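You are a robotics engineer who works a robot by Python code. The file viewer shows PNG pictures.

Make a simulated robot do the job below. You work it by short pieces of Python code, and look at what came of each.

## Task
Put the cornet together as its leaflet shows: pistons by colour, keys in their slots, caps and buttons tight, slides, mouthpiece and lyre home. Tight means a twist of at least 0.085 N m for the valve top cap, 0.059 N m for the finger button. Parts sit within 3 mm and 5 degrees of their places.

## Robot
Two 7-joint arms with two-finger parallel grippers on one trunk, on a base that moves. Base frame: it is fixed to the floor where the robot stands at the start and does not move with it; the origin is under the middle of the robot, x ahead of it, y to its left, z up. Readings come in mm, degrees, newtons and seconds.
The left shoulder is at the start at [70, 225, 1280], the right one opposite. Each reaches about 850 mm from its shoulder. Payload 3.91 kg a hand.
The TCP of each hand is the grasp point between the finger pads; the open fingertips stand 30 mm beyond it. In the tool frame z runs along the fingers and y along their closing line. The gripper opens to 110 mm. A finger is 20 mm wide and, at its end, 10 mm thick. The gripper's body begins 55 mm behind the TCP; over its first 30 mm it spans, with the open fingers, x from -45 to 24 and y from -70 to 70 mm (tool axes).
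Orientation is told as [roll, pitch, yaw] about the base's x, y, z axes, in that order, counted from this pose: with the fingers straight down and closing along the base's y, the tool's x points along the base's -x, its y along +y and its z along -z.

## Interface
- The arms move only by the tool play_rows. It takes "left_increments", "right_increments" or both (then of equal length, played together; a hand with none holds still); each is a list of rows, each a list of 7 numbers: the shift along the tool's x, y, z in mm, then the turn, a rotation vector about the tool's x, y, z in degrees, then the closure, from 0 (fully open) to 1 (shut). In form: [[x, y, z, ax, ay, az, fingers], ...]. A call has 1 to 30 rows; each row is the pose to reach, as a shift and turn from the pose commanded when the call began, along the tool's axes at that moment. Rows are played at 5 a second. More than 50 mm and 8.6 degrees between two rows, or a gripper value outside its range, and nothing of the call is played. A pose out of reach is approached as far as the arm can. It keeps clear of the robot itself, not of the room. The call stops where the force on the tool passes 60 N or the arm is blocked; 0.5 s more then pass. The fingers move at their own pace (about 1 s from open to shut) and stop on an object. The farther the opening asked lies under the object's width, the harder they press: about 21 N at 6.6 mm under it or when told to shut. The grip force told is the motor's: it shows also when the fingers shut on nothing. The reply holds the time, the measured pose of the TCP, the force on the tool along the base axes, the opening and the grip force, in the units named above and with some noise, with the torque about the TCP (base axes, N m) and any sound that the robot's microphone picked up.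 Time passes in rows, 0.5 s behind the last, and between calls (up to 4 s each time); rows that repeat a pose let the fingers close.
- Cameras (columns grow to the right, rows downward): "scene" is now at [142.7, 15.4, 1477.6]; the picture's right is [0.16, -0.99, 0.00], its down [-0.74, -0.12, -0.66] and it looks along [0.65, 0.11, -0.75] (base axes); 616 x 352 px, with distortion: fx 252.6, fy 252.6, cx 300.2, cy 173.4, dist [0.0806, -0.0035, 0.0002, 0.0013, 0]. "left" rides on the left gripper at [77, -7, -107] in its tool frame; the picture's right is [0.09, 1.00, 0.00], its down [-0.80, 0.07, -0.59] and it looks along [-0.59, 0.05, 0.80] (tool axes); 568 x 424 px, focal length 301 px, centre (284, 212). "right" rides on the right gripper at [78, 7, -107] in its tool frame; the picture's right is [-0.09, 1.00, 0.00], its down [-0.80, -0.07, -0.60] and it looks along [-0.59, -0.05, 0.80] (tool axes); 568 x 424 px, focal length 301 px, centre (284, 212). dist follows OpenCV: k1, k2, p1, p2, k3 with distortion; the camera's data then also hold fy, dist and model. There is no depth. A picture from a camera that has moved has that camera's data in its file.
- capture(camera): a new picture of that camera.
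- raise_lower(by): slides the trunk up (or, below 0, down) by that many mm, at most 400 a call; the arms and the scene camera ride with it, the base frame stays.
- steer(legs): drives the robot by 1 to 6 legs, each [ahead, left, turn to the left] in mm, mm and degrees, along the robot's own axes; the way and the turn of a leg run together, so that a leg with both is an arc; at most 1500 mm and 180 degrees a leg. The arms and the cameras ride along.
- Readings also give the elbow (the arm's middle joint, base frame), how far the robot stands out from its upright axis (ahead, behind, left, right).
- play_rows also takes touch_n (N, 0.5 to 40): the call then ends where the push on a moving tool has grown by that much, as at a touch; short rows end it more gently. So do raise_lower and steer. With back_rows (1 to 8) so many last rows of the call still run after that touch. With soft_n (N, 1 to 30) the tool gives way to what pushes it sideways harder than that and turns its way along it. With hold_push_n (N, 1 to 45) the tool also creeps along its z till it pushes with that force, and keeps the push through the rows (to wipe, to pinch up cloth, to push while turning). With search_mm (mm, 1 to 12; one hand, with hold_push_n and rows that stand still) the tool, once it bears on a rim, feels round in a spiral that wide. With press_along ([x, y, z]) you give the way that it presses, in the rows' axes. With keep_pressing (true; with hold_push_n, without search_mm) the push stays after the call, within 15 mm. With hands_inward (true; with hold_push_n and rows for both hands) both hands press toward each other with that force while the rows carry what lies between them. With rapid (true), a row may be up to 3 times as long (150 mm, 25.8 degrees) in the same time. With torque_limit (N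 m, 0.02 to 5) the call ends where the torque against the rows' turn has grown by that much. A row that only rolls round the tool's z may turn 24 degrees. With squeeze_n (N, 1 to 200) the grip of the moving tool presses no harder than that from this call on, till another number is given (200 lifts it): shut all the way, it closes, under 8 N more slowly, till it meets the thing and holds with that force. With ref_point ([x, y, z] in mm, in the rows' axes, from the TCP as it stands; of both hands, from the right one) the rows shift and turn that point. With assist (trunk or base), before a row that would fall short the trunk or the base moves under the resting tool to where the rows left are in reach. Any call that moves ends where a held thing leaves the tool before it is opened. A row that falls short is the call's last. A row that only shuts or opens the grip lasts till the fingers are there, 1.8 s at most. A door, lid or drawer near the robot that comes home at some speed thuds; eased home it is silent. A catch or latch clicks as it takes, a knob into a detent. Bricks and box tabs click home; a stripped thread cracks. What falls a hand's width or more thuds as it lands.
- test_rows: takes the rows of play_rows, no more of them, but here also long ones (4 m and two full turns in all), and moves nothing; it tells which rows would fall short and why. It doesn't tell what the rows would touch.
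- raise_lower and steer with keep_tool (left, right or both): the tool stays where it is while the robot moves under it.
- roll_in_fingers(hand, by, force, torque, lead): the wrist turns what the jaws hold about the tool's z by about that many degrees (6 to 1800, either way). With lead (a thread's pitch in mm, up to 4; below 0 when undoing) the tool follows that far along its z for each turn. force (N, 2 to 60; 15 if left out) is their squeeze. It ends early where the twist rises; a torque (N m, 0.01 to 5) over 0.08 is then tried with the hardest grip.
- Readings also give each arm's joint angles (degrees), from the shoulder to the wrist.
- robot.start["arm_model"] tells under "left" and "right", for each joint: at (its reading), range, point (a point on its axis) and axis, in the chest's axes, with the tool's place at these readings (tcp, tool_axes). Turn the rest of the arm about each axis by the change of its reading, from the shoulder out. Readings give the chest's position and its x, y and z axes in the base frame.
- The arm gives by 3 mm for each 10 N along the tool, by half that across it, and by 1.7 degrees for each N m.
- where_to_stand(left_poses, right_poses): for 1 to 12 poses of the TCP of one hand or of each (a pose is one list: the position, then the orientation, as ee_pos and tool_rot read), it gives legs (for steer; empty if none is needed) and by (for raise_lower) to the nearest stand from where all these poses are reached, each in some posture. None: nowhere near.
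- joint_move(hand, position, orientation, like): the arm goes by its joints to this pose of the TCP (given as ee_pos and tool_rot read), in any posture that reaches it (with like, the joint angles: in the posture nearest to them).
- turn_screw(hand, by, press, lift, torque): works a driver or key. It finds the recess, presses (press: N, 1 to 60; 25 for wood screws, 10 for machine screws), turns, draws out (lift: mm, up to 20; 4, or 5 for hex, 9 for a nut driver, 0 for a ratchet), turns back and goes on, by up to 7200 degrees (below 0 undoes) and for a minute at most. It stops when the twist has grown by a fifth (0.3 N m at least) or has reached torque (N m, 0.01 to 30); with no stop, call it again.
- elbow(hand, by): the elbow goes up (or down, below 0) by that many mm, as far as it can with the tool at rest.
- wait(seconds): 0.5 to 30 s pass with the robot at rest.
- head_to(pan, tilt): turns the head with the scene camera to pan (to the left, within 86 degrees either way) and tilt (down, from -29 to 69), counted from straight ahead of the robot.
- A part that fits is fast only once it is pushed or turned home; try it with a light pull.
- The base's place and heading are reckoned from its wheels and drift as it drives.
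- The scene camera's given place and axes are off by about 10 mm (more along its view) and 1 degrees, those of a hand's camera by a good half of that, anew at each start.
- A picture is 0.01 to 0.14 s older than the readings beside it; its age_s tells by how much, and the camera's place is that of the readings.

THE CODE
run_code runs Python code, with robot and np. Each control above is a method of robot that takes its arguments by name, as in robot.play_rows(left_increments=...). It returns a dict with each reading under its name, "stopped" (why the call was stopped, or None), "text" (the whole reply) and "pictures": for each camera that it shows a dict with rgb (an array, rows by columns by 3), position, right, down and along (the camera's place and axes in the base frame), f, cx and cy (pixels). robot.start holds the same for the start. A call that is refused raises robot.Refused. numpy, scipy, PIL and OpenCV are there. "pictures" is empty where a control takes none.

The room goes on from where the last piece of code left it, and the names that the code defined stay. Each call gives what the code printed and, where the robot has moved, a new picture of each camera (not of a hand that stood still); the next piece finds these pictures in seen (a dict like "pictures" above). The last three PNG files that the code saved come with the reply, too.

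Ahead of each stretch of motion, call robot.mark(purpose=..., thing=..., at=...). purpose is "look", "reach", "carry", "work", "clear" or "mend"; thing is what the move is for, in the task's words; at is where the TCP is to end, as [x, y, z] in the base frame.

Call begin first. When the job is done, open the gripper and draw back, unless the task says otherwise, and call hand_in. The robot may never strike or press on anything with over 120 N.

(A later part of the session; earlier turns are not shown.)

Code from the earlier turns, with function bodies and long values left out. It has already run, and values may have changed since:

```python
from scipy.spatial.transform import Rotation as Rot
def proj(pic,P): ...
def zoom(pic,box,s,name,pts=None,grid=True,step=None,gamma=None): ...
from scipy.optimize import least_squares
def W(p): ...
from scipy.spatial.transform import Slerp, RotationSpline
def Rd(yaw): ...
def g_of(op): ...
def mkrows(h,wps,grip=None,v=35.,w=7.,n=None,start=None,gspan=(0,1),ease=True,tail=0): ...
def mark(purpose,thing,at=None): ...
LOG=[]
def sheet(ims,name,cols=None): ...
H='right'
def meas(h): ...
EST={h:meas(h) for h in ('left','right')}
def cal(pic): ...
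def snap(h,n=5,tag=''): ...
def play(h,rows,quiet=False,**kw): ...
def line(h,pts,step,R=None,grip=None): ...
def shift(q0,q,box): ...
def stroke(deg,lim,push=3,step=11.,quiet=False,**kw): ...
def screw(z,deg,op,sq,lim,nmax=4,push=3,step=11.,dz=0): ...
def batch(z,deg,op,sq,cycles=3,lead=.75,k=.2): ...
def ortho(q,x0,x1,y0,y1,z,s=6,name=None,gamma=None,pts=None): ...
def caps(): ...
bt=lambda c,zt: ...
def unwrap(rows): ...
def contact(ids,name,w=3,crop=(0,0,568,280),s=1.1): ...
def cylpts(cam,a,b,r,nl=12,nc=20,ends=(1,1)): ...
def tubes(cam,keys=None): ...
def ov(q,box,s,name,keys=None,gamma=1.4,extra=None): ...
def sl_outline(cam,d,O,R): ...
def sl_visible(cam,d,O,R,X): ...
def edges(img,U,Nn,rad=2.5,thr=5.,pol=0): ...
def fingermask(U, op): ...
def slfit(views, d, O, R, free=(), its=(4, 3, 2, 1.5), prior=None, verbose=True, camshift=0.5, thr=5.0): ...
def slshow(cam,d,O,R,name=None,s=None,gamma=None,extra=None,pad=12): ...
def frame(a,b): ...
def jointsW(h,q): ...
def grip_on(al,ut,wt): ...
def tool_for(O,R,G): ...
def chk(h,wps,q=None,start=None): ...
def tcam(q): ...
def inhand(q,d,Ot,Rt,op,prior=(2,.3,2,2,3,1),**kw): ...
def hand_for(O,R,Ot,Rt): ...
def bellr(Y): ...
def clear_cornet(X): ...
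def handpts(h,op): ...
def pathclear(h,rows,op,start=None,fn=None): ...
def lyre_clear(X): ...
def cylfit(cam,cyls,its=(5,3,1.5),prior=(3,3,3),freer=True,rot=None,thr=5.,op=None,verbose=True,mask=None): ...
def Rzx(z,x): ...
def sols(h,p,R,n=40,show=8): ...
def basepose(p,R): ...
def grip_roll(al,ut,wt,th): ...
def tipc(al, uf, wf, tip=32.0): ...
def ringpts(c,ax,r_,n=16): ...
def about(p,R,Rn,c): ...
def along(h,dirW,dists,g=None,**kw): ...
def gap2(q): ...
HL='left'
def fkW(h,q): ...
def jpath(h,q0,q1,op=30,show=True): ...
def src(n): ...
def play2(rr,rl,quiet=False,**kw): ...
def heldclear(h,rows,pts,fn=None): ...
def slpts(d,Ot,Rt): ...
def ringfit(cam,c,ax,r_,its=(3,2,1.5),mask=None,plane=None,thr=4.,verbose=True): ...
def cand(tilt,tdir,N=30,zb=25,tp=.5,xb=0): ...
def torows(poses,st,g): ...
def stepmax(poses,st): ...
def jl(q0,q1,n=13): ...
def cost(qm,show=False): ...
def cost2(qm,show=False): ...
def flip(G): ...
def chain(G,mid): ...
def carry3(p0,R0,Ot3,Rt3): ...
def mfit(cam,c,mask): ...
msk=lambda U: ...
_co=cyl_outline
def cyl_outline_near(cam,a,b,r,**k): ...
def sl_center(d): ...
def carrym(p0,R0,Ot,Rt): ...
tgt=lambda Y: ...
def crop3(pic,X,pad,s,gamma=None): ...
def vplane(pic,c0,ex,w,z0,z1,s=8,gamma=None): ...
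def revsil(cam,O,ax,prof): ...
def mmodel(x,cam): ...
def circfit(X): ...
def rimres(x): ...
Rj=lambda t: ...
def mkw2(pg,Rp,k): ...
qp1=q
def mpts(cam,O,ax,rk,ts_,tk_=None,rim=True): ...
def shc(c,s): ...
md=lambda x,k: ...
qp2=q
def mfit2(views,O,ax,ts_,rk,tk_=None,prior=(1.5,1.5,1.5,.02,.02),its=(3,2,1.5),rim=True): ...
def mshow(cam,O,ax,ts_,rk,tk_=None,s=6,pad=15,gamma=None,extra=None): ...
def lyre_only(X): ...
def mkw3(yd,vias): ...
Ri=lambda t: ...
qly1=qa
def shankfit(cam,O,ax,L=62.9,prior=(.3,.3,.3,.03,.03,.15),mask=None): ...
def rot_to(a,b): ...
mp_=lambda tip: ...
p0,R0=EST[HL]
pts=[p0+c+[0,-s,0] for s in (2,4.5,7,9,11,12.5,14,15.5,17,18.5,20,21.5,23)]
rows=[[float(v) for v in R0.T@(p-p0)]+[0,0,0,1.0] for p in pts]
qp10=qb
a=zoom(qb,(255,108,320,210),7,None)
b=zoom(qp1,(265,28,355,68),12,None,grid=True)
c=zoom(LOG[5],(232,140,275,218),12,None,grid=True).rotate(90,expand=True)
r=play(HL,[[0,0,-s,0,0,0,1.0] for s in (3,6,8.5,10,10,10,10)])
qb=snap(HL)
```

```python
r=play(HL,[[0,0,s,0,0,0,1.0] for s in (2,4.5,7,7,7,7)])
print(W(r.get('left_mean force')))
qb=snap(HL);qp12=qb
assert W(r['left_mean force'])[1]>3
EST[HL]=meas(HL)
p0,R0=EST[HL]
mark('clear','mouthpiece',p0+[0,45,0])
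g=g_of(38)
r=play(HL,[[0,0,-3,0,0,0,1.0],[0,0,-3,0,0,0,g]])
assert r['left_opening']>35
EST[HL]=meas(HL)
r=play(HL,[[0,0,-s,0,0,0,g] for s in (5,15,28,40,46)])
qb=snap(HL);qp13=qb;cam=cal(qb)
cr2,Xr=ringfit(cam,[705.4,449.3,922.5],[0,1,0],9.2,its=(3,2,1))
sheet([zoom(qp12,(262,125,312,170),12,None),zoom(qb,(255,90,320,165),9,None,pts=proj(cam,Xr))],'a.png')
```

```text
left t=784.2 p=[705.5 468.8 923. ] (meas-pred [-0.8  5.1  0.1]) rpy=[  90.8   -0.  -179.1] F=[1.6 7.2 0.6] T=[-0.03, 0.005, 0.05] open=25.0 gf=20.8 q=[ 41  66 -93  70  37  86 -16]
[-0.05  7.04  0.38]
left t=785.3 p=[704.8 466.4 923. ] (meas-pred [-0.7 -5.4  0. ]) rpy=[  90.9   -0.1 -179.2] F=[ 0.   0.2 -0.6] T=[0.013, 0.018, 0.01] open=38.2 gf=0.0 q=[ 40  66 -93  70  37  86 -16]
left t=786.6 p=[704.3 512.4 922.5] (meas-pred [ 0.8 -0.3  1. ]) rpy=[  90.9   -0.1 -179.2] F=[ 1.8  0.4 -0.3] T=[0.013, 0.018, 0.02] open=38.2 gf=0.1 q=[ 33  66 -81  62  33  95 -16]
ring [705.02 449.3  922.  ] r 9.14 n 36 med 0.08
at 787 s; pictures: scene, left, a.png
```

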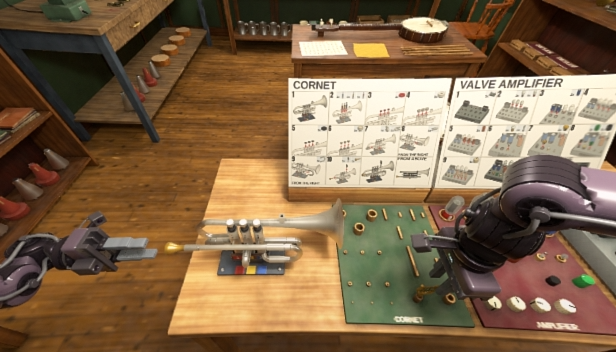

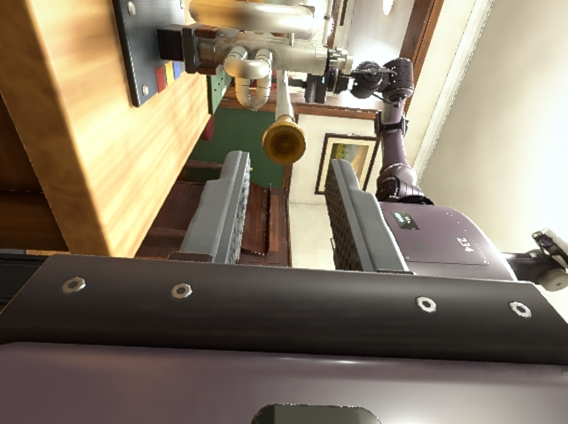

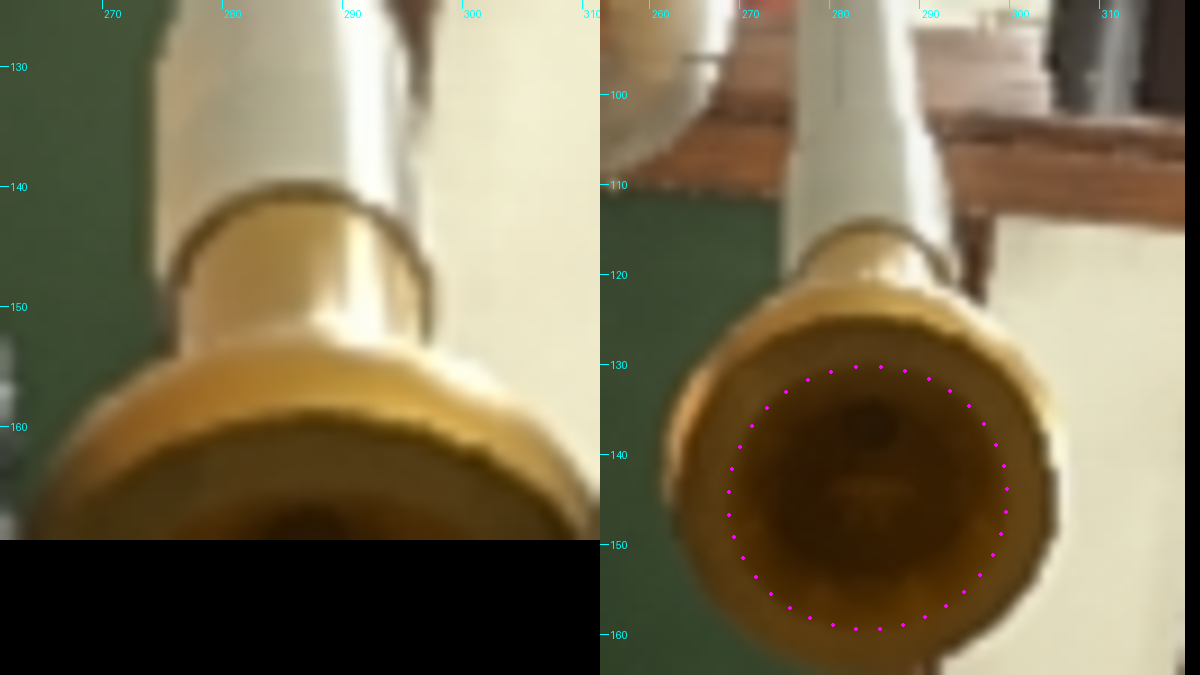

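```python
cr4,Xr=ringfit(cam,[705.2,411.2,923.6],[0,1,0],6.7,its=(2,1),mask=lambda U:U[:,1]>121)
ND=np.array([[0,0],[12,4],[18,17],[12,36],[16.5,44.]])
def lypts(cam,O,R,nd=ND,r_=2.3,stem=None):
    X=[];N=[];I=[]
    segs=[((sg*nd[i][0],nd[i][1]),(sg*nd[i+1][0],nd[i+1][1]),r_) for sg in (1,-1) for i in range(4)]+[((-nd[3][0]+2,nd[3][1]),(nd[3][0]-2,nd[3][1]),1.6)]
    for a,b,rr_ in segs:
        A=O+R@[a[0],0,a[1]];Bq=O+R@[b[0],0,b[1]];x_,n_=_co(cam,A,Bq,rr_,t0=2.5,t1=np.linalg.norm(Bq-A)-2.5,nl=5,end=False);X.append(x_);N.append(n_)
    if stem:
        w,z0,z1=stem;v=R.T@(cam['position']-O);cs=np.array([[1,1],[1,-1],[-1,-1],[-1,1]])*w/2
        ang=[np.cross(np.r_[v[:2],0],np.r_[c_-v[:2],0])[2]/np.linalg.norm(c_-v[:2]) for c_ in cs]
        for k in (np.argmin(ang),np.argmax(ang)):
            n_=np.array([-v[1],v[0],0]);n_/=np.linalg.norm(n_);n_*=np.sign(n_[:2]@cs[k])
            for z in np.linspace(z0,z1,7): X.append([O+R@[cs[k][0],cs[k][1],z]]);N.append([R@n_])
    return np.vstack(X),np.vstack(N)
def lyfit(views,O,R,prior=(1.5,1.5,1.5,2,2,3),shape=True,its=(3,2,1.2),nd=ND,stem=(5,-5,-18),cs=.3):
    nv=len(views);x=np.zeros(6+9+3*nv);sig=np.r_[prior,[.7 if shape else 1e-3]*8,.3 if shape else 1e-3,[cs]*(3*nv)]
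    def md(x,k):
        n2=nd.copy();n2[1:]+=x[6:14].reshape(4,2);c=shc(views[k][0],x[15+3*k:18+3*k]);Rn=Rot.from_rotvec(np.radians(x[3:6])).as_matrix()@R
        return (c,)+lypts(c,O+x[:3],Rn,n2,2.3,(stem[0]+x[14],)+stem[1:])+(Rn,n2)
    for rad in its:
        obs=[]
        for k,(c0,mk) in enumerate(views):
            c,X,N=md(x,k)[:3];U=proj(c,X);Nn=proj(c,X+.1*N)-U;Nn/=np.linalg.norm(Nn,axis=1)[:,None]+1e-9
            Ue,ok=edges(np.sqrt(c['rgb'].astype(float)*255),U,Nn,rad,4.);ok&=(U[:,1]<262)&(U[:,1]>3)
            if mk: ok&=~mk(U)
            obs.append((Ue,Nn,ok))
        def f(x):
            o=[]
            for k,(Ue,Nn,ok) in enumerate(obs):
                c,X=md(x,k)[:2];o.append((((proj(c,X)-Ue)*Nn).sum(1)/.4)[ok])
            e_=np.concatenate(o);return np.r_[np.sign(e_)*1.5*np.sqrt(np.log1p((e_/1.5)**2)),2*x/sig]
        so=least_squares(f,x);x=so.x
    Rn,n2=md(x,0)[3:];print('O',(O+x[:3]).round(2),'rot',x[3:6].round(2),'nd',n2.round(1).tolist(),'stem %.2f'%(stem[0]+x[14]),'n',[int(o[2].sum()) for o in obs],x[15:].round(1))
    return O+x[:3],Rn,n2,[md(x,k)[:2] for k in range(nv)]
OL=np.array([638.8,-113.2,853.]);RLy=np.c_[[0,1.,0],[-1.,0,0],[0,0,1.]]
OL,RLy,ND2,ms=lyfit([(cal(qly1),None),(cal(qp2),None),(cal(qp1),lambda U:fingermask(U,38.4))],OL,RLy)
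ims=[]
for c,X in ms[:2]:
    U=proj(c,X);lo=U.min(0)-14;hi=U.max(0)+14;ims.append(zoom(c,(lo[0],lo[1],hi[0],hi[1]),6,None,pts=U))
ims.append(zoom(qly1,(270,80,315,200),6,None))
sheet(ims,'a.png')
```

```text
ring [703.64 411.2  923.47] r 7.75 n 13 med 0.23
O [ 639.27 -113.15  852.34] rot [ 0.2  -0.26  0.66] nd [[0.0, 0.0], [11.8, 3.5], [18.1, 18.1], [11.3, 36.8], [16.0, 44.2]] stem 4.42 n [86, 98, 63] [-0.1  0.1 -0.1 -0.2  0.2 -0.   0.2 -0.2  0.1]
at 787 s; pictures: none, as the robot has not moved
```

```python
print([im.size for im in ims])
ims[0].save('a.png');ims[1].save('b.png')
zoom(qp13,(268,100,302,130),20,'c.png')
```

```text
[(246, 612), (708, 822), (270, 720)]
at 787 s; pictures: a.png, b.png, c.png
```

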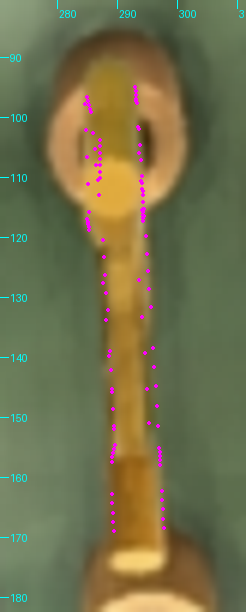

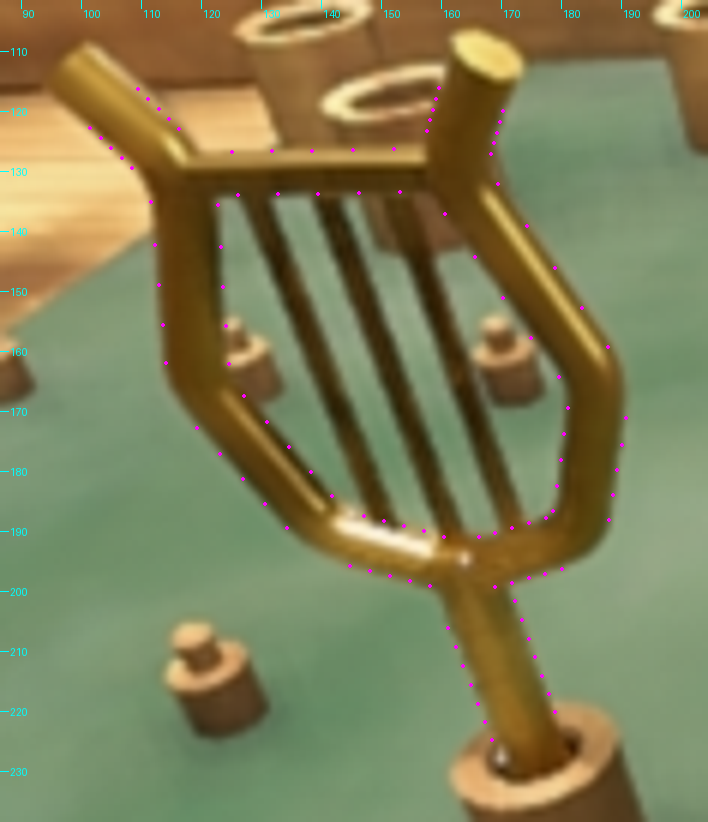

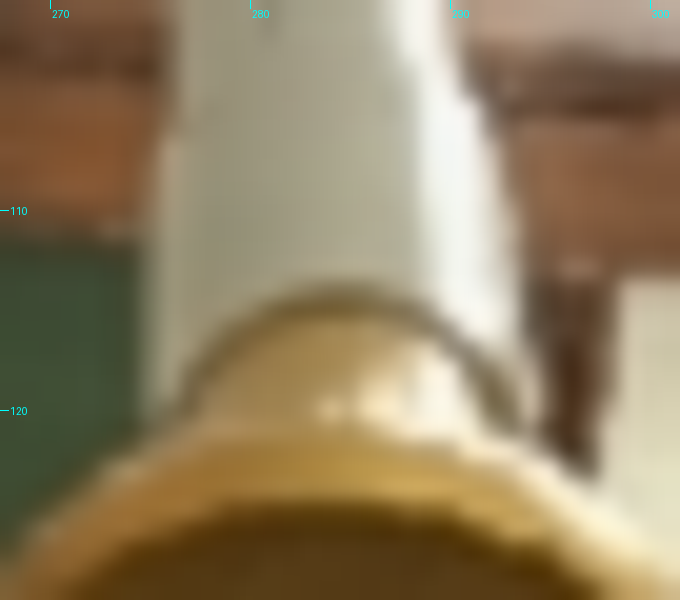

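```python
Rly=Rd(270.6)
pg=np.array([639.3,-119.15,883.])
mark('reach','lyre',pg)
rows=line(H,[pg+[0,0,42],pg+[0,0,8],pg],[8,9,4],R=Rly,grip=g_of(16))
r=play(H,rows,touch_n=3)
assert not r.get('stopped')
q=snap(H);qly2=q
p,R=EST[H]
OLt,RLt,_,ms=lyfit([(tcam(q),lambda U:fingermask(U,r['right_opening']))],R.T@(OL-p),R.T@RLy,prior=(.5,1.5,.5,1,.3,1),shape=False,nd=ND2,stem=(4.42,-12,-20),cs=.01)
print(R.T@(OL-p))
c,X=ms[0];U=proj(c,X);zoom(c,(255,90,325,215),7,'a.png',pts=U)
```

```text
right t=789.3 p=[ 639.3 -119.3  883. ] (meas-pred [ 0.1 -0.5  0. ]) rpy=[ -0.   -0.  -89.4] F=[-0.8  0.4  1.3] T=[-0.021, -0.006, -0.03] open=16.3 gf=0.1 q=[  94   68 -122  121  -64  -13 -131]
code169:3: RuntimeWarning: invalid value encountered in sqrt
  cs=r/D;sn=np.sqrt(1-cs*cs);X=[];N=[]
O [ 6.47 -0.83 30.75] rot [ 0.13 -0.03  0.5 ] nd [[0.0, 0.0], [11.8, 3.5], [18.1, 18.1], [11.3, 36.8], [16.0, 44.2]] stem 4.42 n [82] [-0.  0. -0.]
[ 6.14  0.   30.66]
at 789 s; pictures: scene, right, a.png
```

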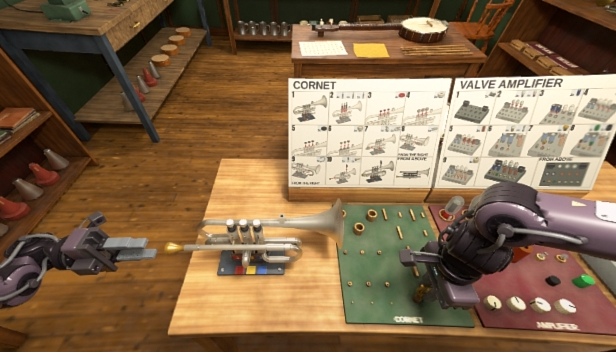

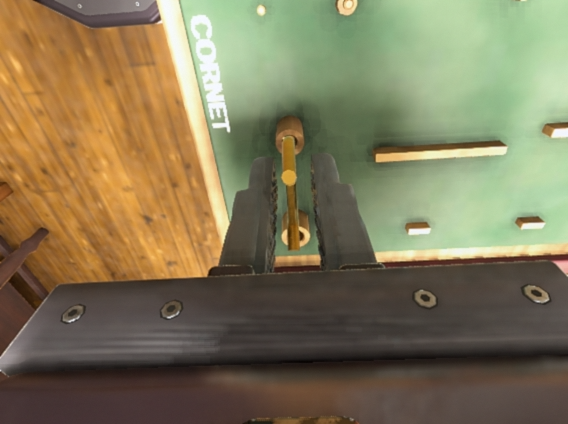

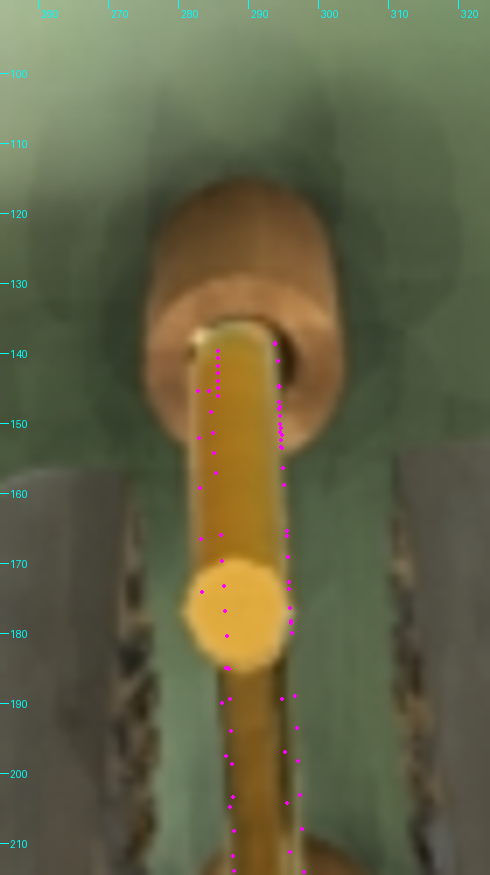

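```python
r=play(H,[[0,-.8,0,0,0,0,g_of(12)],[0,-.8,0,0,0,0,1.0]],squeeze_n=15)
assert 2<r['right_opening']<6
q=snap(H);qly3=q
p0,R0=EST[H];Rso=Rd(180)
tipL=np.array([6.3,0,74.5]);SO=np.array([765.7,201.9,956.3])
pso=SO+[0,0,10]-Rso@tipL
sl=Slerp([0,1],Rot.from_matrix([R0,Rso]));Ri=lambda t: sl(t).as_matrix()
w=[(p0+[0,0,40],R0),([652,-55,1000],Ri(.2)),([688,60,1060],Ri(.6)),([745,170,1062],Ri(.95)),(pso+[-1,-2,8],Rso),(pso,Rso)]
rows=mkrows(H,w,v=32);print(len(rows));pathclear(H,rows,5);heldclear(H,rows,np.array([tipL,[6.3,0,50],[24,0,13]]))
t=robot.test_rows(right_increments=rows)['text'];print(t);assert 'every row' in t
mark('carry','lyre',pso)
r=play(H,rows)
q=snap(H);qly4=q;cam=cal(q)
sq=lambda c,w:np.array([c+[a*w/2,b*w/2,0] for a in (-1,0,1) for b in (-1,0,1) if a or b])
p,R=EST[H]
X=np.vstack([sq(SO,5.7),sq(SO,12),sq(p+R@tipL,4.6)])
sheet([zoom(q,(265,100,315,160),12,None,pts=proj(cam,X)),zoom(q,(265,100,315,160),12,None,gamma=1.6)],'a.png')
```

```text
right t=791.0 p=[ 638.7 -119.4  883.1] (meas-pred [ 0.8 -0.3  0.3]) rpy=[ -0.   -0.1 -89.4] F=[-0.6 -1.2  1.1] T=[-0.042, -0.064, 0.01] open=4.8 gf=12.6 q=[  94   68 -122  121  -64  -13 -131]
20
{'body': (110.8, 19), 'motor': (112.0, 19), 'cam': (108.3, 0), 'wrist': (156.8, 0), 'fing': (40.6, 19)}
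[3.8, 18.9, 41.9, 67.2, 90.6, 110.1, 106.2, 93.5, 76.3, 59.2, 43.9, 32.4, 30.8, 41.7, 46.7, 44.9, 43.9, 37.8, 29.1, 23.8]
every row is in reach
right t=795.5 p=[ 759.4  201.8 1040.7] (meas-pred [-0.  -0.2 -0.2]) rpy=[  -0.1   -0.  -180. ] F=[-0.7  0.7 -1.6] T=[-0.002, -0.01, 0.03] open=4.8 gf=12.8 q=[ 113    4 -112   89  -69   23   -6]
at 795 s; pictures: scene, right, a.png
```

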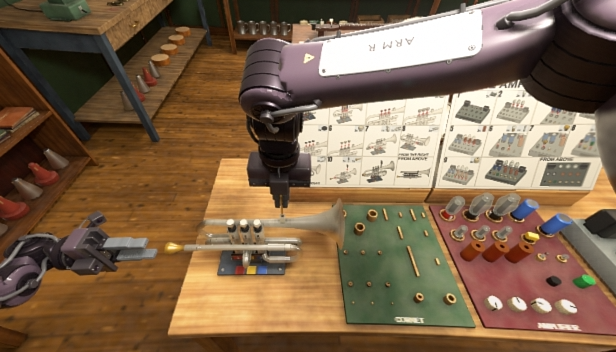

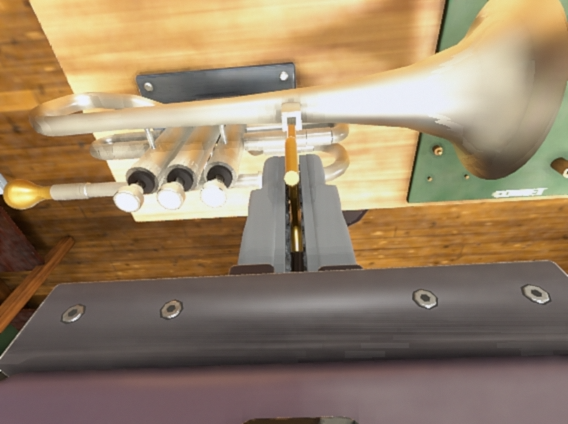

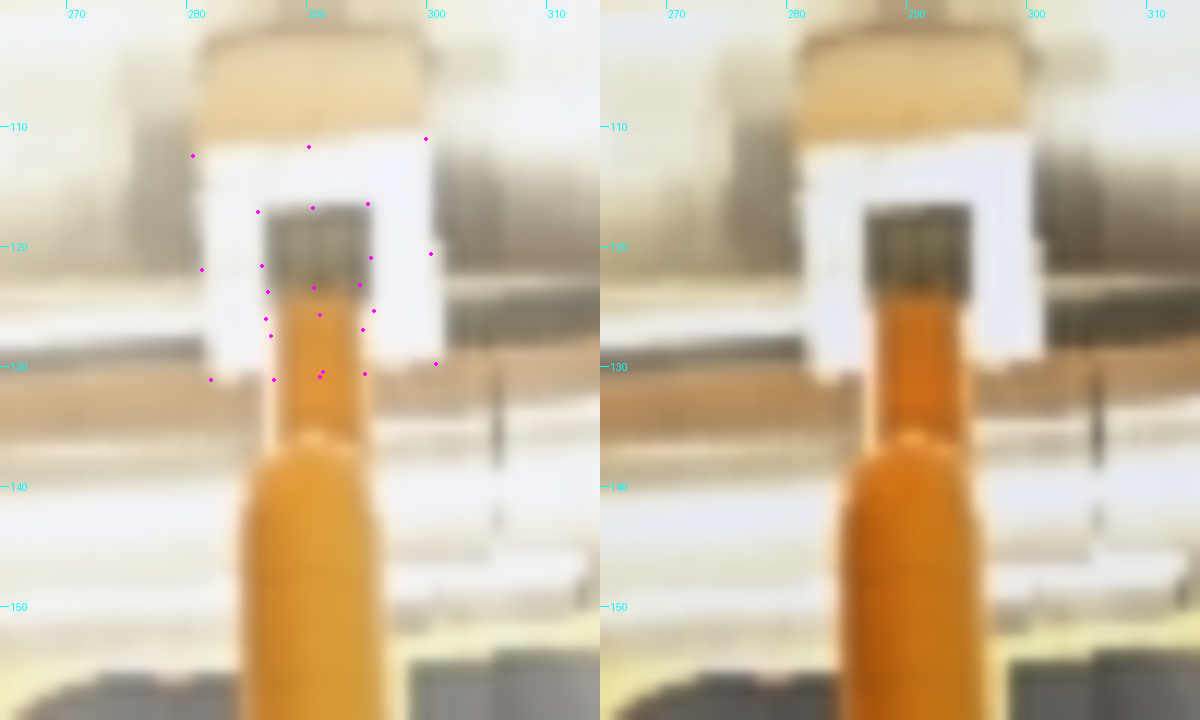

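```python
p0,R0=EST[H]
mark('work','lyre (push home)',p0-[0,0,24])
c=np.array([.3,0,0])
pts=[p0+c+[0,0,-s] for s in (3,6,8,9.5,11,12.5,14,16,18,20,21.5,23,24.5,26,27.5,29,30.5)]
rows=[[float(v) for v in R0.T@(p-p0)]+[0,0,0,1.0] for p in pts]
r=play(H,rows,touch_n=4)
q=snap(H);qly5=q;cam=cal(q)
p,R=EST[H];print('tip',p+R@tipL)
X=np.vstack([sq(SO,5.7),sq(SO,12)])
sheet([zoom(q,(265,105,315,185),9,None,pts=proj(cam,X)),zoom(q,(265,105,315,185),9,None,gamma=1.6)],'a.png')
```

```text
right t=799.5 p=[ 760.3  201.8 1015. ] (meas-pred [ 0.6 -0.   4.8]) rpy=[   0.1    0.2 -179.9] F=[ 0.5 -0.2  0.6] T=[0.01, -0.002, -0.02] open=4.8 gf=12.6 q=[ 110    3 -114   88  -68   21   -5]
    stopped in row 17 (right hand): the force on the tool changed by as much as was asked; the commanded pose now lies on the row's line, as far along as the tool got
   STOPPED: stopped in row 17 (right hand): the force on the tool changed by as much as was asked; the commanded pose now lies on the row's line, as far along as the tool got
tip [766.82 201.69 940.52]
at 799 s; pictures: scene, right, a.png
```

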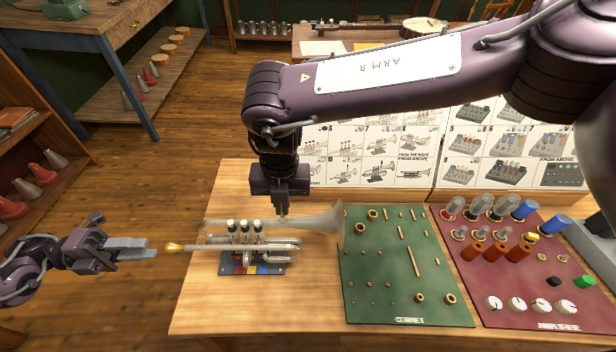

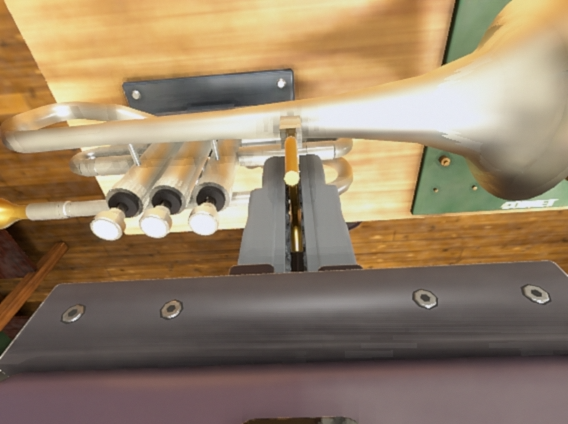

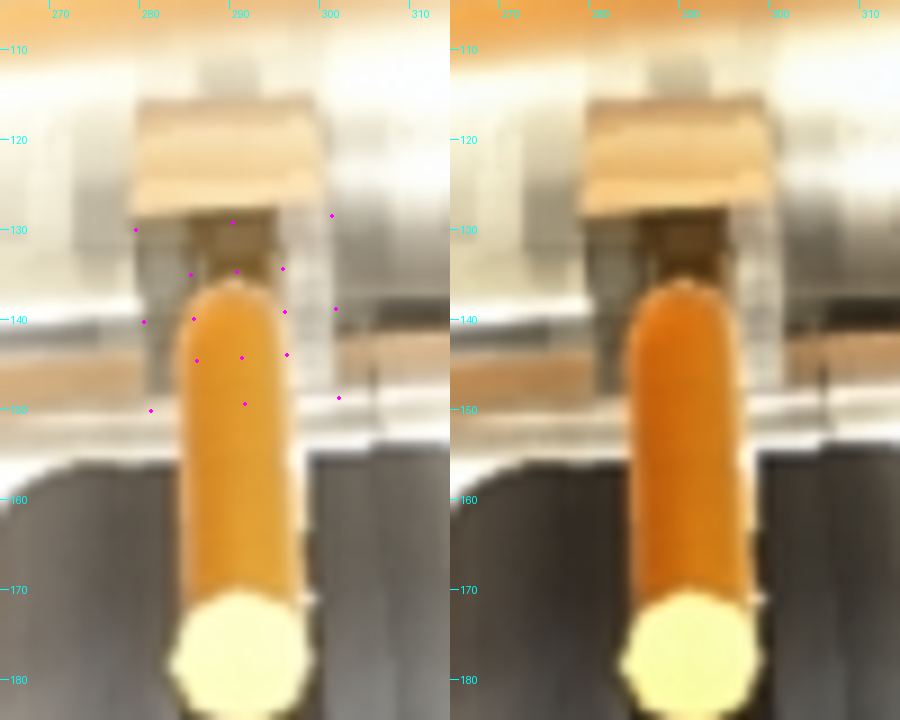

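```python
z0=meas(H)[0][2]
r=play(H,[[0,0,s,0,0,0,1.0] for s in (1.5,3,3,3,3)])
print(W(r['right_mean force']),z0,meas(H)[0][2])
q=snap(H);qly6=q
sheet([zoom(qly5,(265,105,315,185),8,None,gamma=1.6),zoom(q,(265,105,315,185),8,None,gamma=1.6)],'a.png')
```

```text
right t=800.5 p=[ 760.3  201.8 1012.7] (meas-pred [-0.1  0.1  2.9]) rpy=[   0.1    0.2 -179.9] F=[-0.2 -1.1  6.5] T=[-0.063, -0.009, -0.02] open=4.8 gf=13.1 q=[ 110    3 -114   88  -68   21   -5]
[-0.2  -0.81  6.42] 1015.0064934435218 1014.8796409888108
at 801 s; pictures: scene, a.png
```

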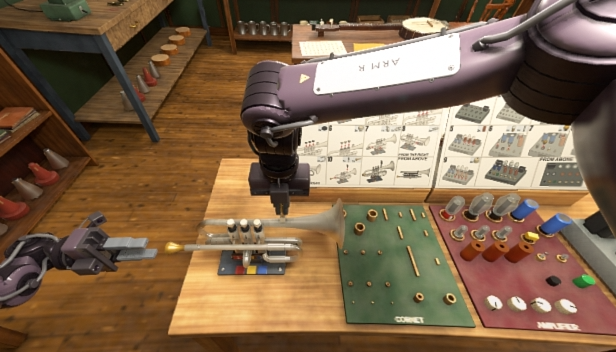

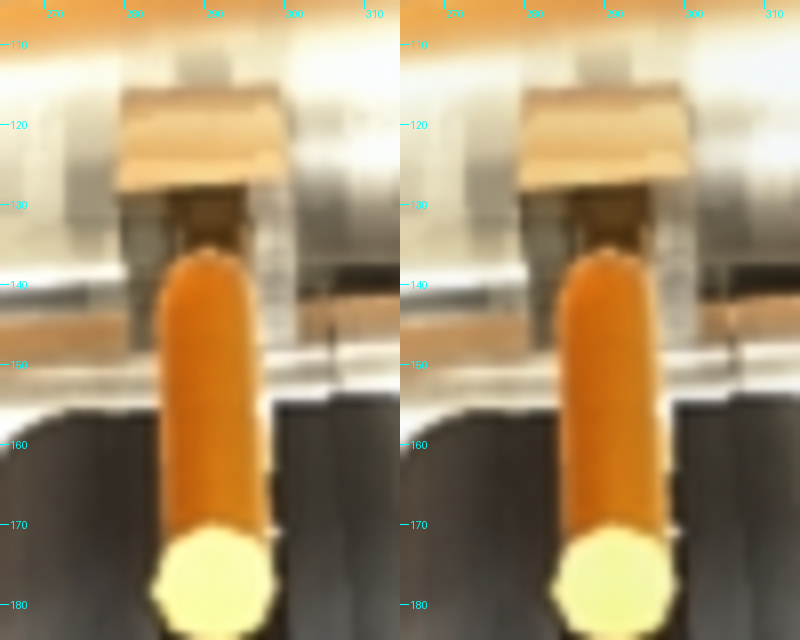

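```python
p0,R0=meas(H)
mark('clear','lyre',p0+[0,0,70])
g=g_of(26)
r=play(H,[[0,0,-2.6,0,0,0,1.0],[0,0,-2.6,0,0,0,g]])
assert r['right_opening']>22
EST[H]=meas(H)
q=snap(H);qly7=q
r=play(H,[[0,0,-s,0,0,0,g] for s in (6,18,35,52,64,70)])
q=snap(H);qly8=q
OLs=np.array([765.7,201.9,984.3])
res=lyfit([(cal(qly7),lambda U:fingermask(U,26.)),(cal(q),lambda U:fingermask(U,26.))],OLs,np.eye(3),prior=(1.5,1.5,.7,2,2,3),shape=False,nd=ND2,stem=(4.6,-14,-24),cs=.4)
ims=[]
for c,X in res[3]:
    X=X[~np.isnan(X).any(1)];U=proj(c,X);lo=U.min(0)-22;hi=U.max(0)+16;ims.append(zoom(c,(lo[0],lo[1],hi[0],hi[1]),5.5,None,pts=U,gamma=1.5))
sheet(ims,'a.png',cols=2)
```

```text
right t=801.4 p=[ 760.2  202.  1015.1] (meas-pred [-0.5  0.6 -1. ]) rpy=[   0.     0.1 -179.9] F=[-0.9  0.1  0.9] T=[0.0, 0.0, -0.01] open=25.8 gf=0.1 q=[ 110    3 -114   88  -68   21   -5]
right t=803.0 p=[ 758.9  201.7 1084. ] (meas-pred [-1.6 -0.9 -0.5]) rpy=[  -0.2    0.  -179.9] F=[ 0.2 -1.   0.7] T=[0.033, 0.015, 0.0] open=25.8 gf=0.0 q=[ 120    4 -112   90  -70   30   -5]
O [764.95 202.83 984.52] rot [ 0.74 -0.08  0.45] nd [[0.0, 0.0], [11.8, 3.5], [18.1, 18.1], [11.3, 36.8], [16.0, 44.2]] stem 4.60 n [71, 102] [ 0.   0.4 -0.   0.  -0.5 -0. ]
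at 803 s; pictures: scene, right, a.png
```

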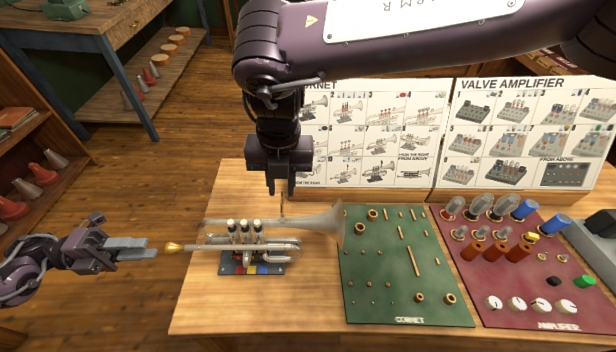

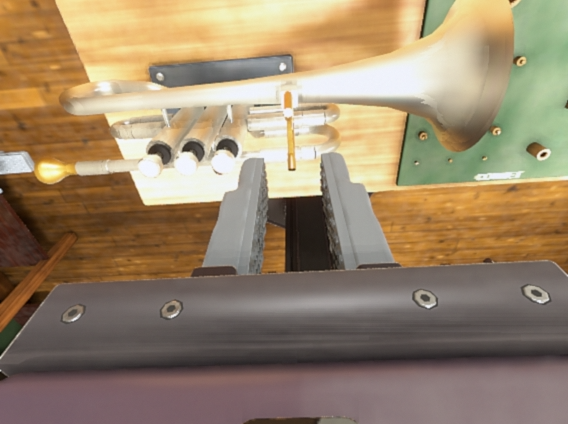

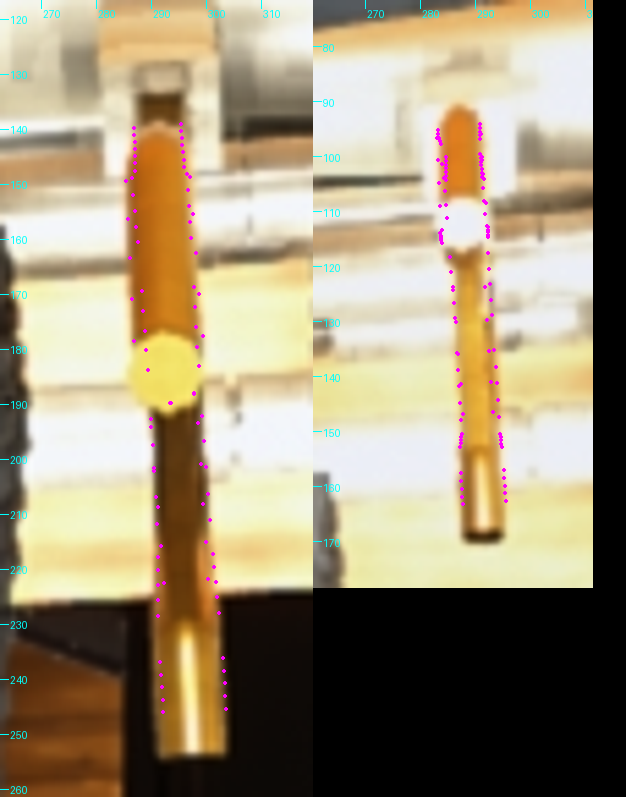

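```python
qa=snap(H,n=8);qb=snap(HL,n=8);qsn=snap('scene',n=5)
zoom(qa,(20,40,380,200),4.5,'a.png',gamma=3.0)
zoom(qb,(170,0,380,170),6,'b.png',gamma=1.5)
zoom(qsn,(150,180,480,335),4.5,'c.png',gamma=1.2)
```

```text
at 803 s; pictures: a.png, b.png, c.png
```

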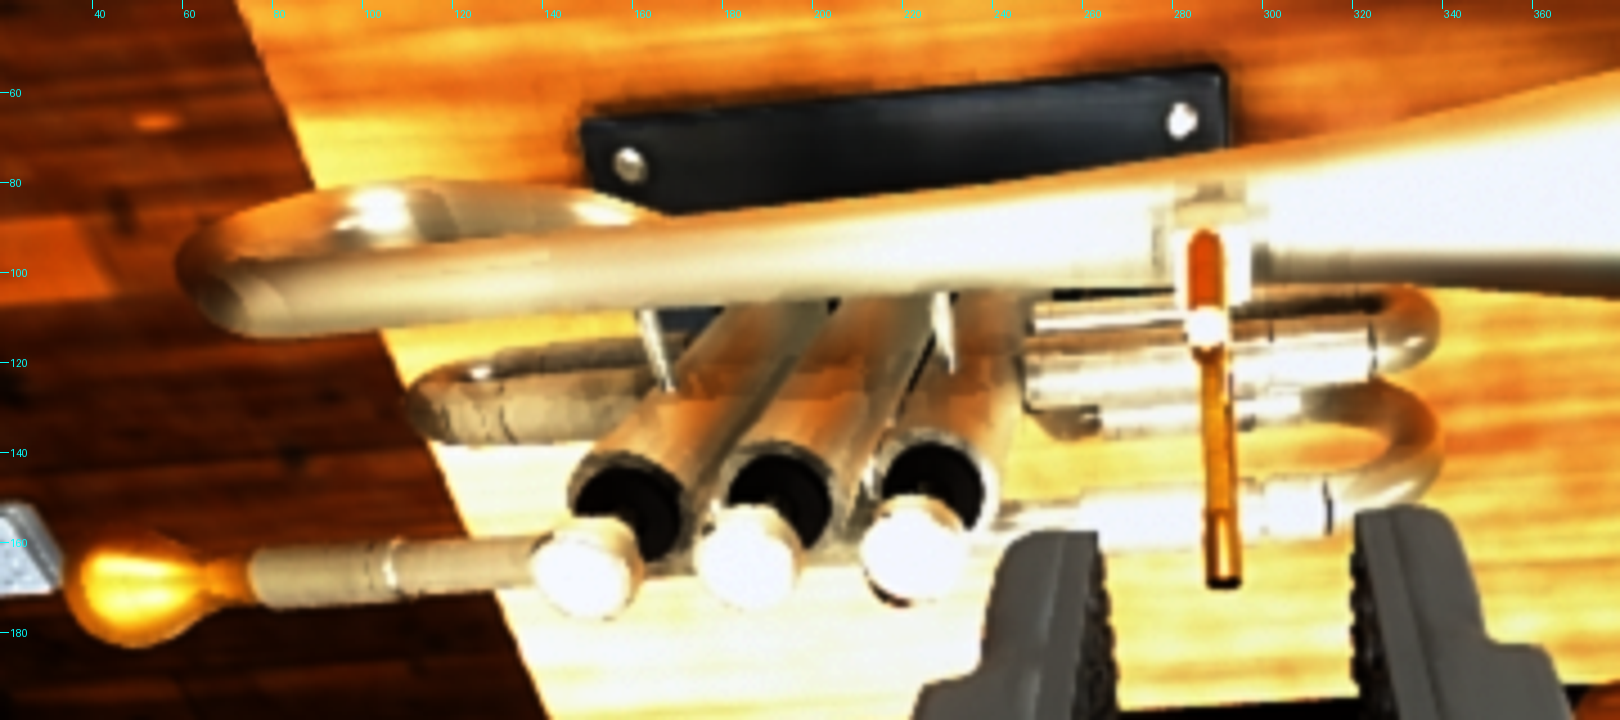

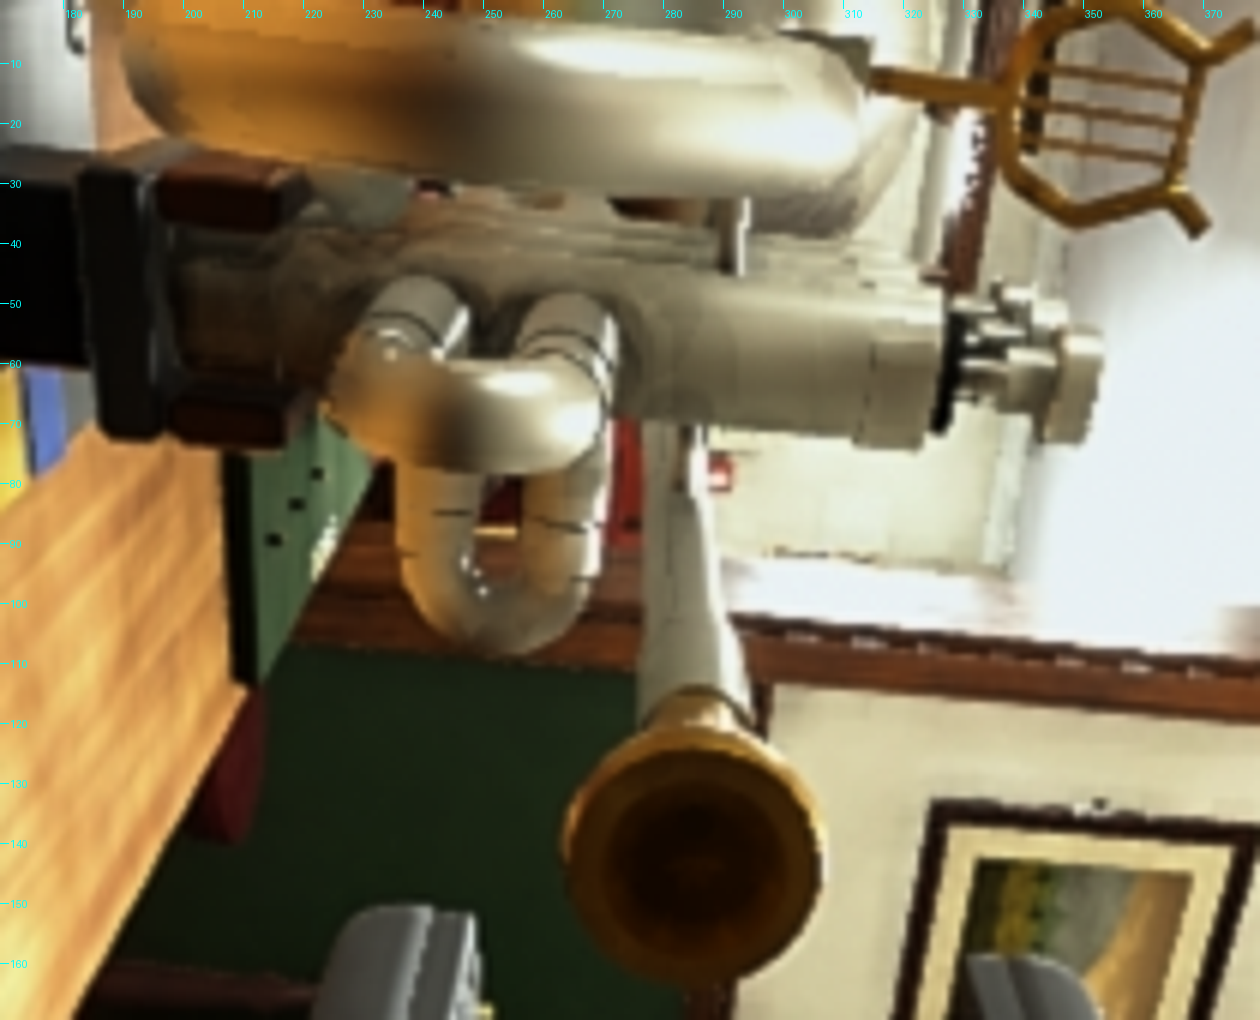

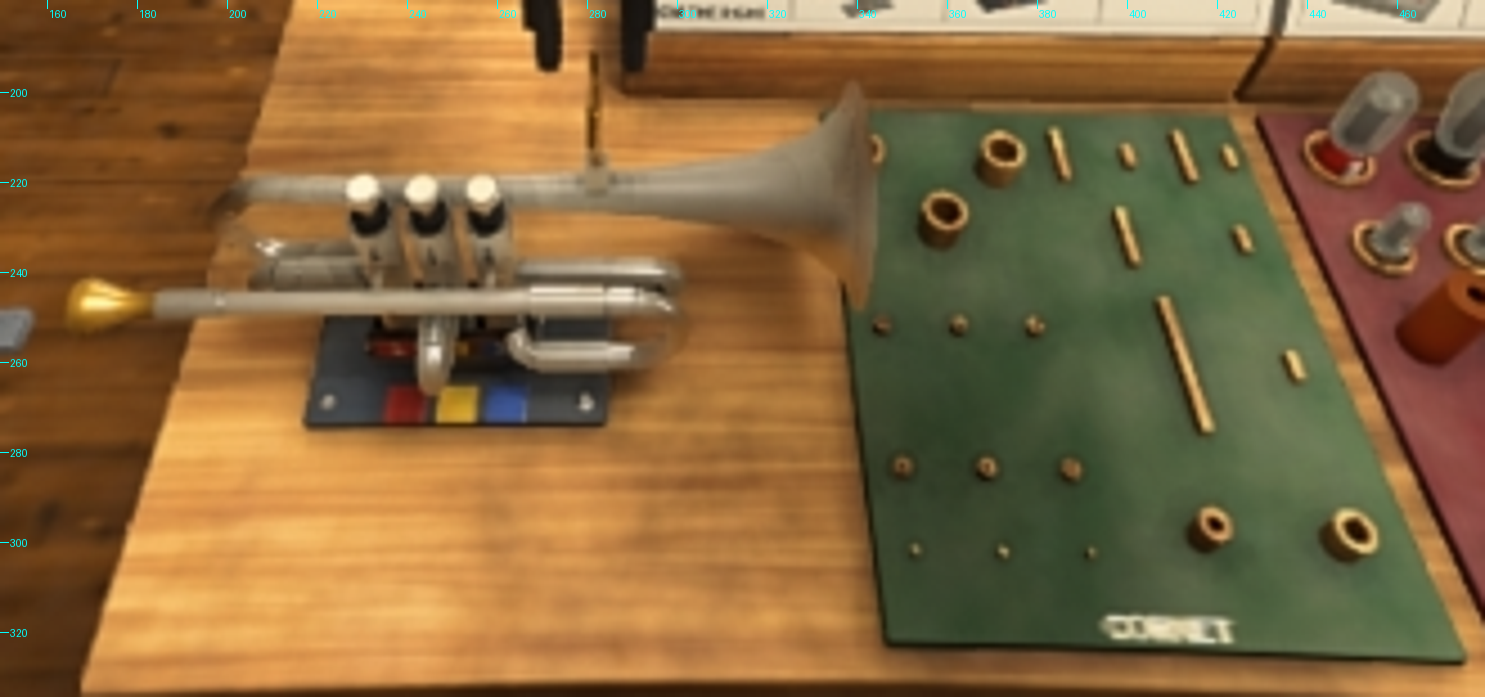

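```python
cb=cal(qb)
res=lyfit([(cb,None),(cal(qa),lambda U:fingermask(U,26.))],np.array([765,202.3,984.4]),Rot.from_rotvec([0,-np.radians(1.5),0]).as_matrix(),prior=(2,2,2,3,3,3),shape=False,nd=ND2,stem=(4.8,-6,-24),cs=.6)
print(np.degrees(Rot.from_matrix(res[1]).as_rotvec()))
c,X=res[3][0];X=X[~np.isnan(X).any(1)]
vert=np.array([[765.7,201.9,z] for z in np.arange(940,1035,5)])
zoom(c,(300,0,390,50),12,'a.png',pts=np.vstack([proj(c,X),proj(c,vert)]))
```

```text
O [763.1  203.11 984.45] rot [ 0.76 -0.6   0.11] nd [[0.0, 0.0], [11.8, 3.5], [18.1, 18.1], [11.3, 36.8], [16.0, 44.2]] stem 4.80 n [85, 94] [ 0.2  0.2 -0.  -0.1 -0.2  0. ]
[ 0.76 -2.1   0.1 ]
at 803 s; pictures: a.png
```

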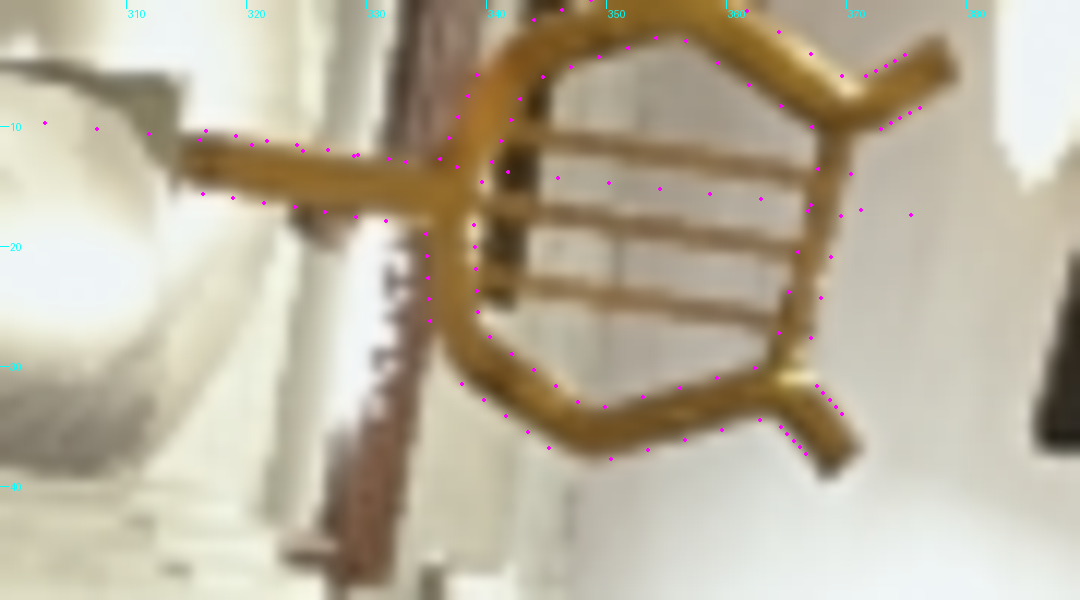

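```python
pr,Rr=EST[H];pl,Rl_=EST[HL]
tr=np.array([690,70,1125.]);tl=np.array([660,575,965.])
rr=mkrows(H,[(pr+[-12,-15,25],Rr),(tr,Rr)],grip=0.,gspan=(.2,1),n=8)
rl=mkrows(HL,[(pl+[-6,30,5],Rl_),(tl,Rl_)],grip=0.,gspan=(.2,1),n=8)
t=robot.test_rows(right_increments=rr,left_increments=rl)['text'];print(t);assert 'every row' in t
mark('clear','cornet',tr)
r=play2(rr,rl)
qsn=snap('scene',n=5);qa=snap(H);qb=snap(HL)
zoom(qsn,(150,180,360,290),6,'c.png',gamma=1.2)
```

```text
every row is in reach
right t=805.7 p=[ 689.8   69.6 1125. ] (meas-pred [-0.4 -0.8  0.1]) rpy=[  -0.2    0.  -179.9] F=[-0.3 -0.9  0.2] T=[0.002, 0.01, -0.01] open=109.9 gf=0.0 q=[ 132   31 -114  120  -71   30   -4]
left t=805.7 p=[661.  574.7 965.6] (meas-pred [ 1.8 -0.5  1.1]) rpy=[  91.    -0.1 -179.1] F=[-0.7  0.9 -0.4] T=[0.008, -0.012, 0.01] open=110.2 gf=0.0 q=[ 18  77 -63  68  25 101 -21]
at 806 s; pictures: scene, right, left, c.png
```

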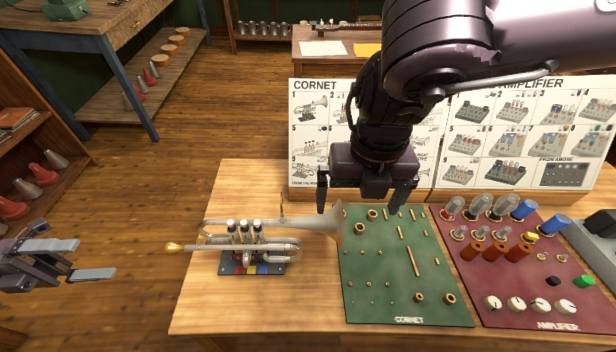

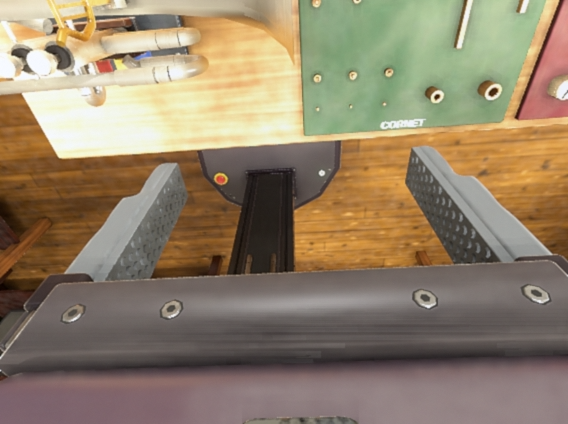

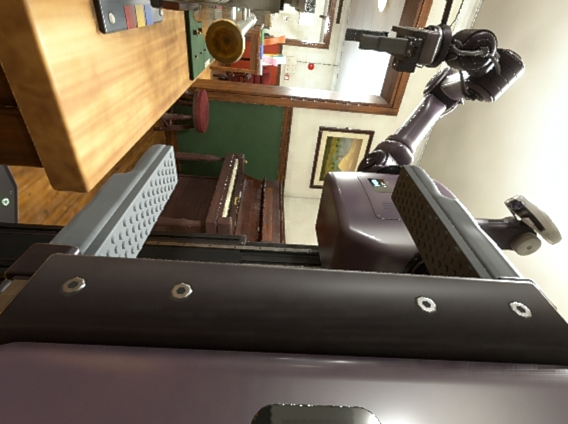

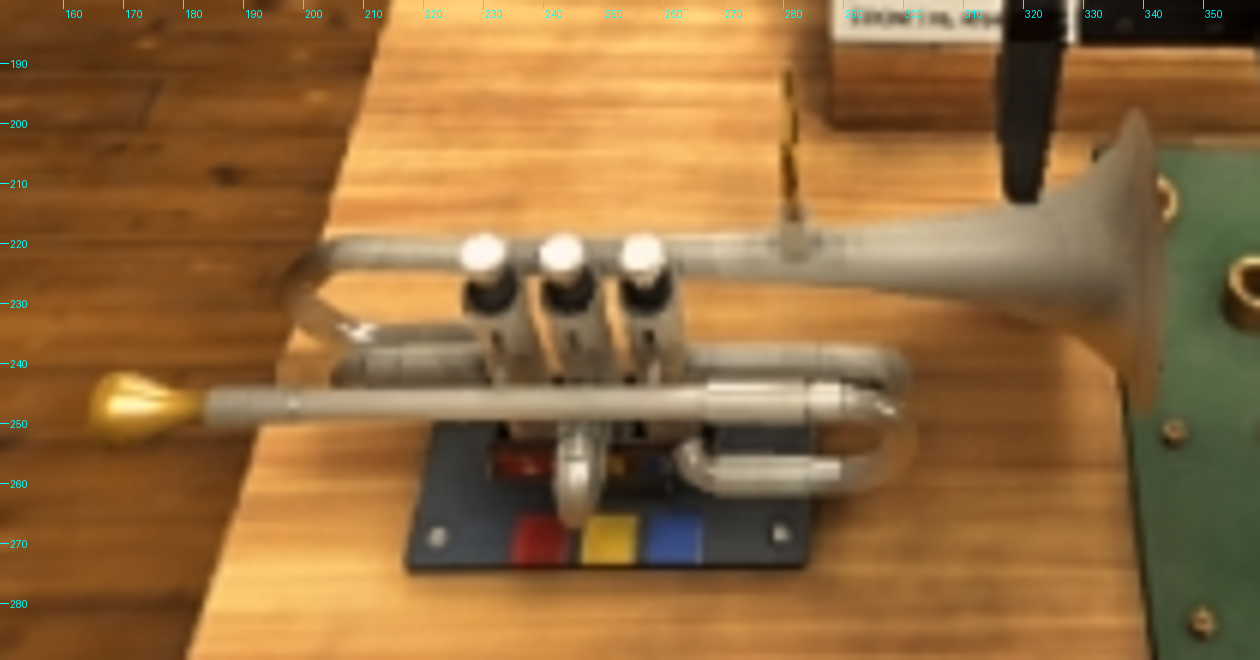

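Request:
hand_in()

```text
Handed in.
```

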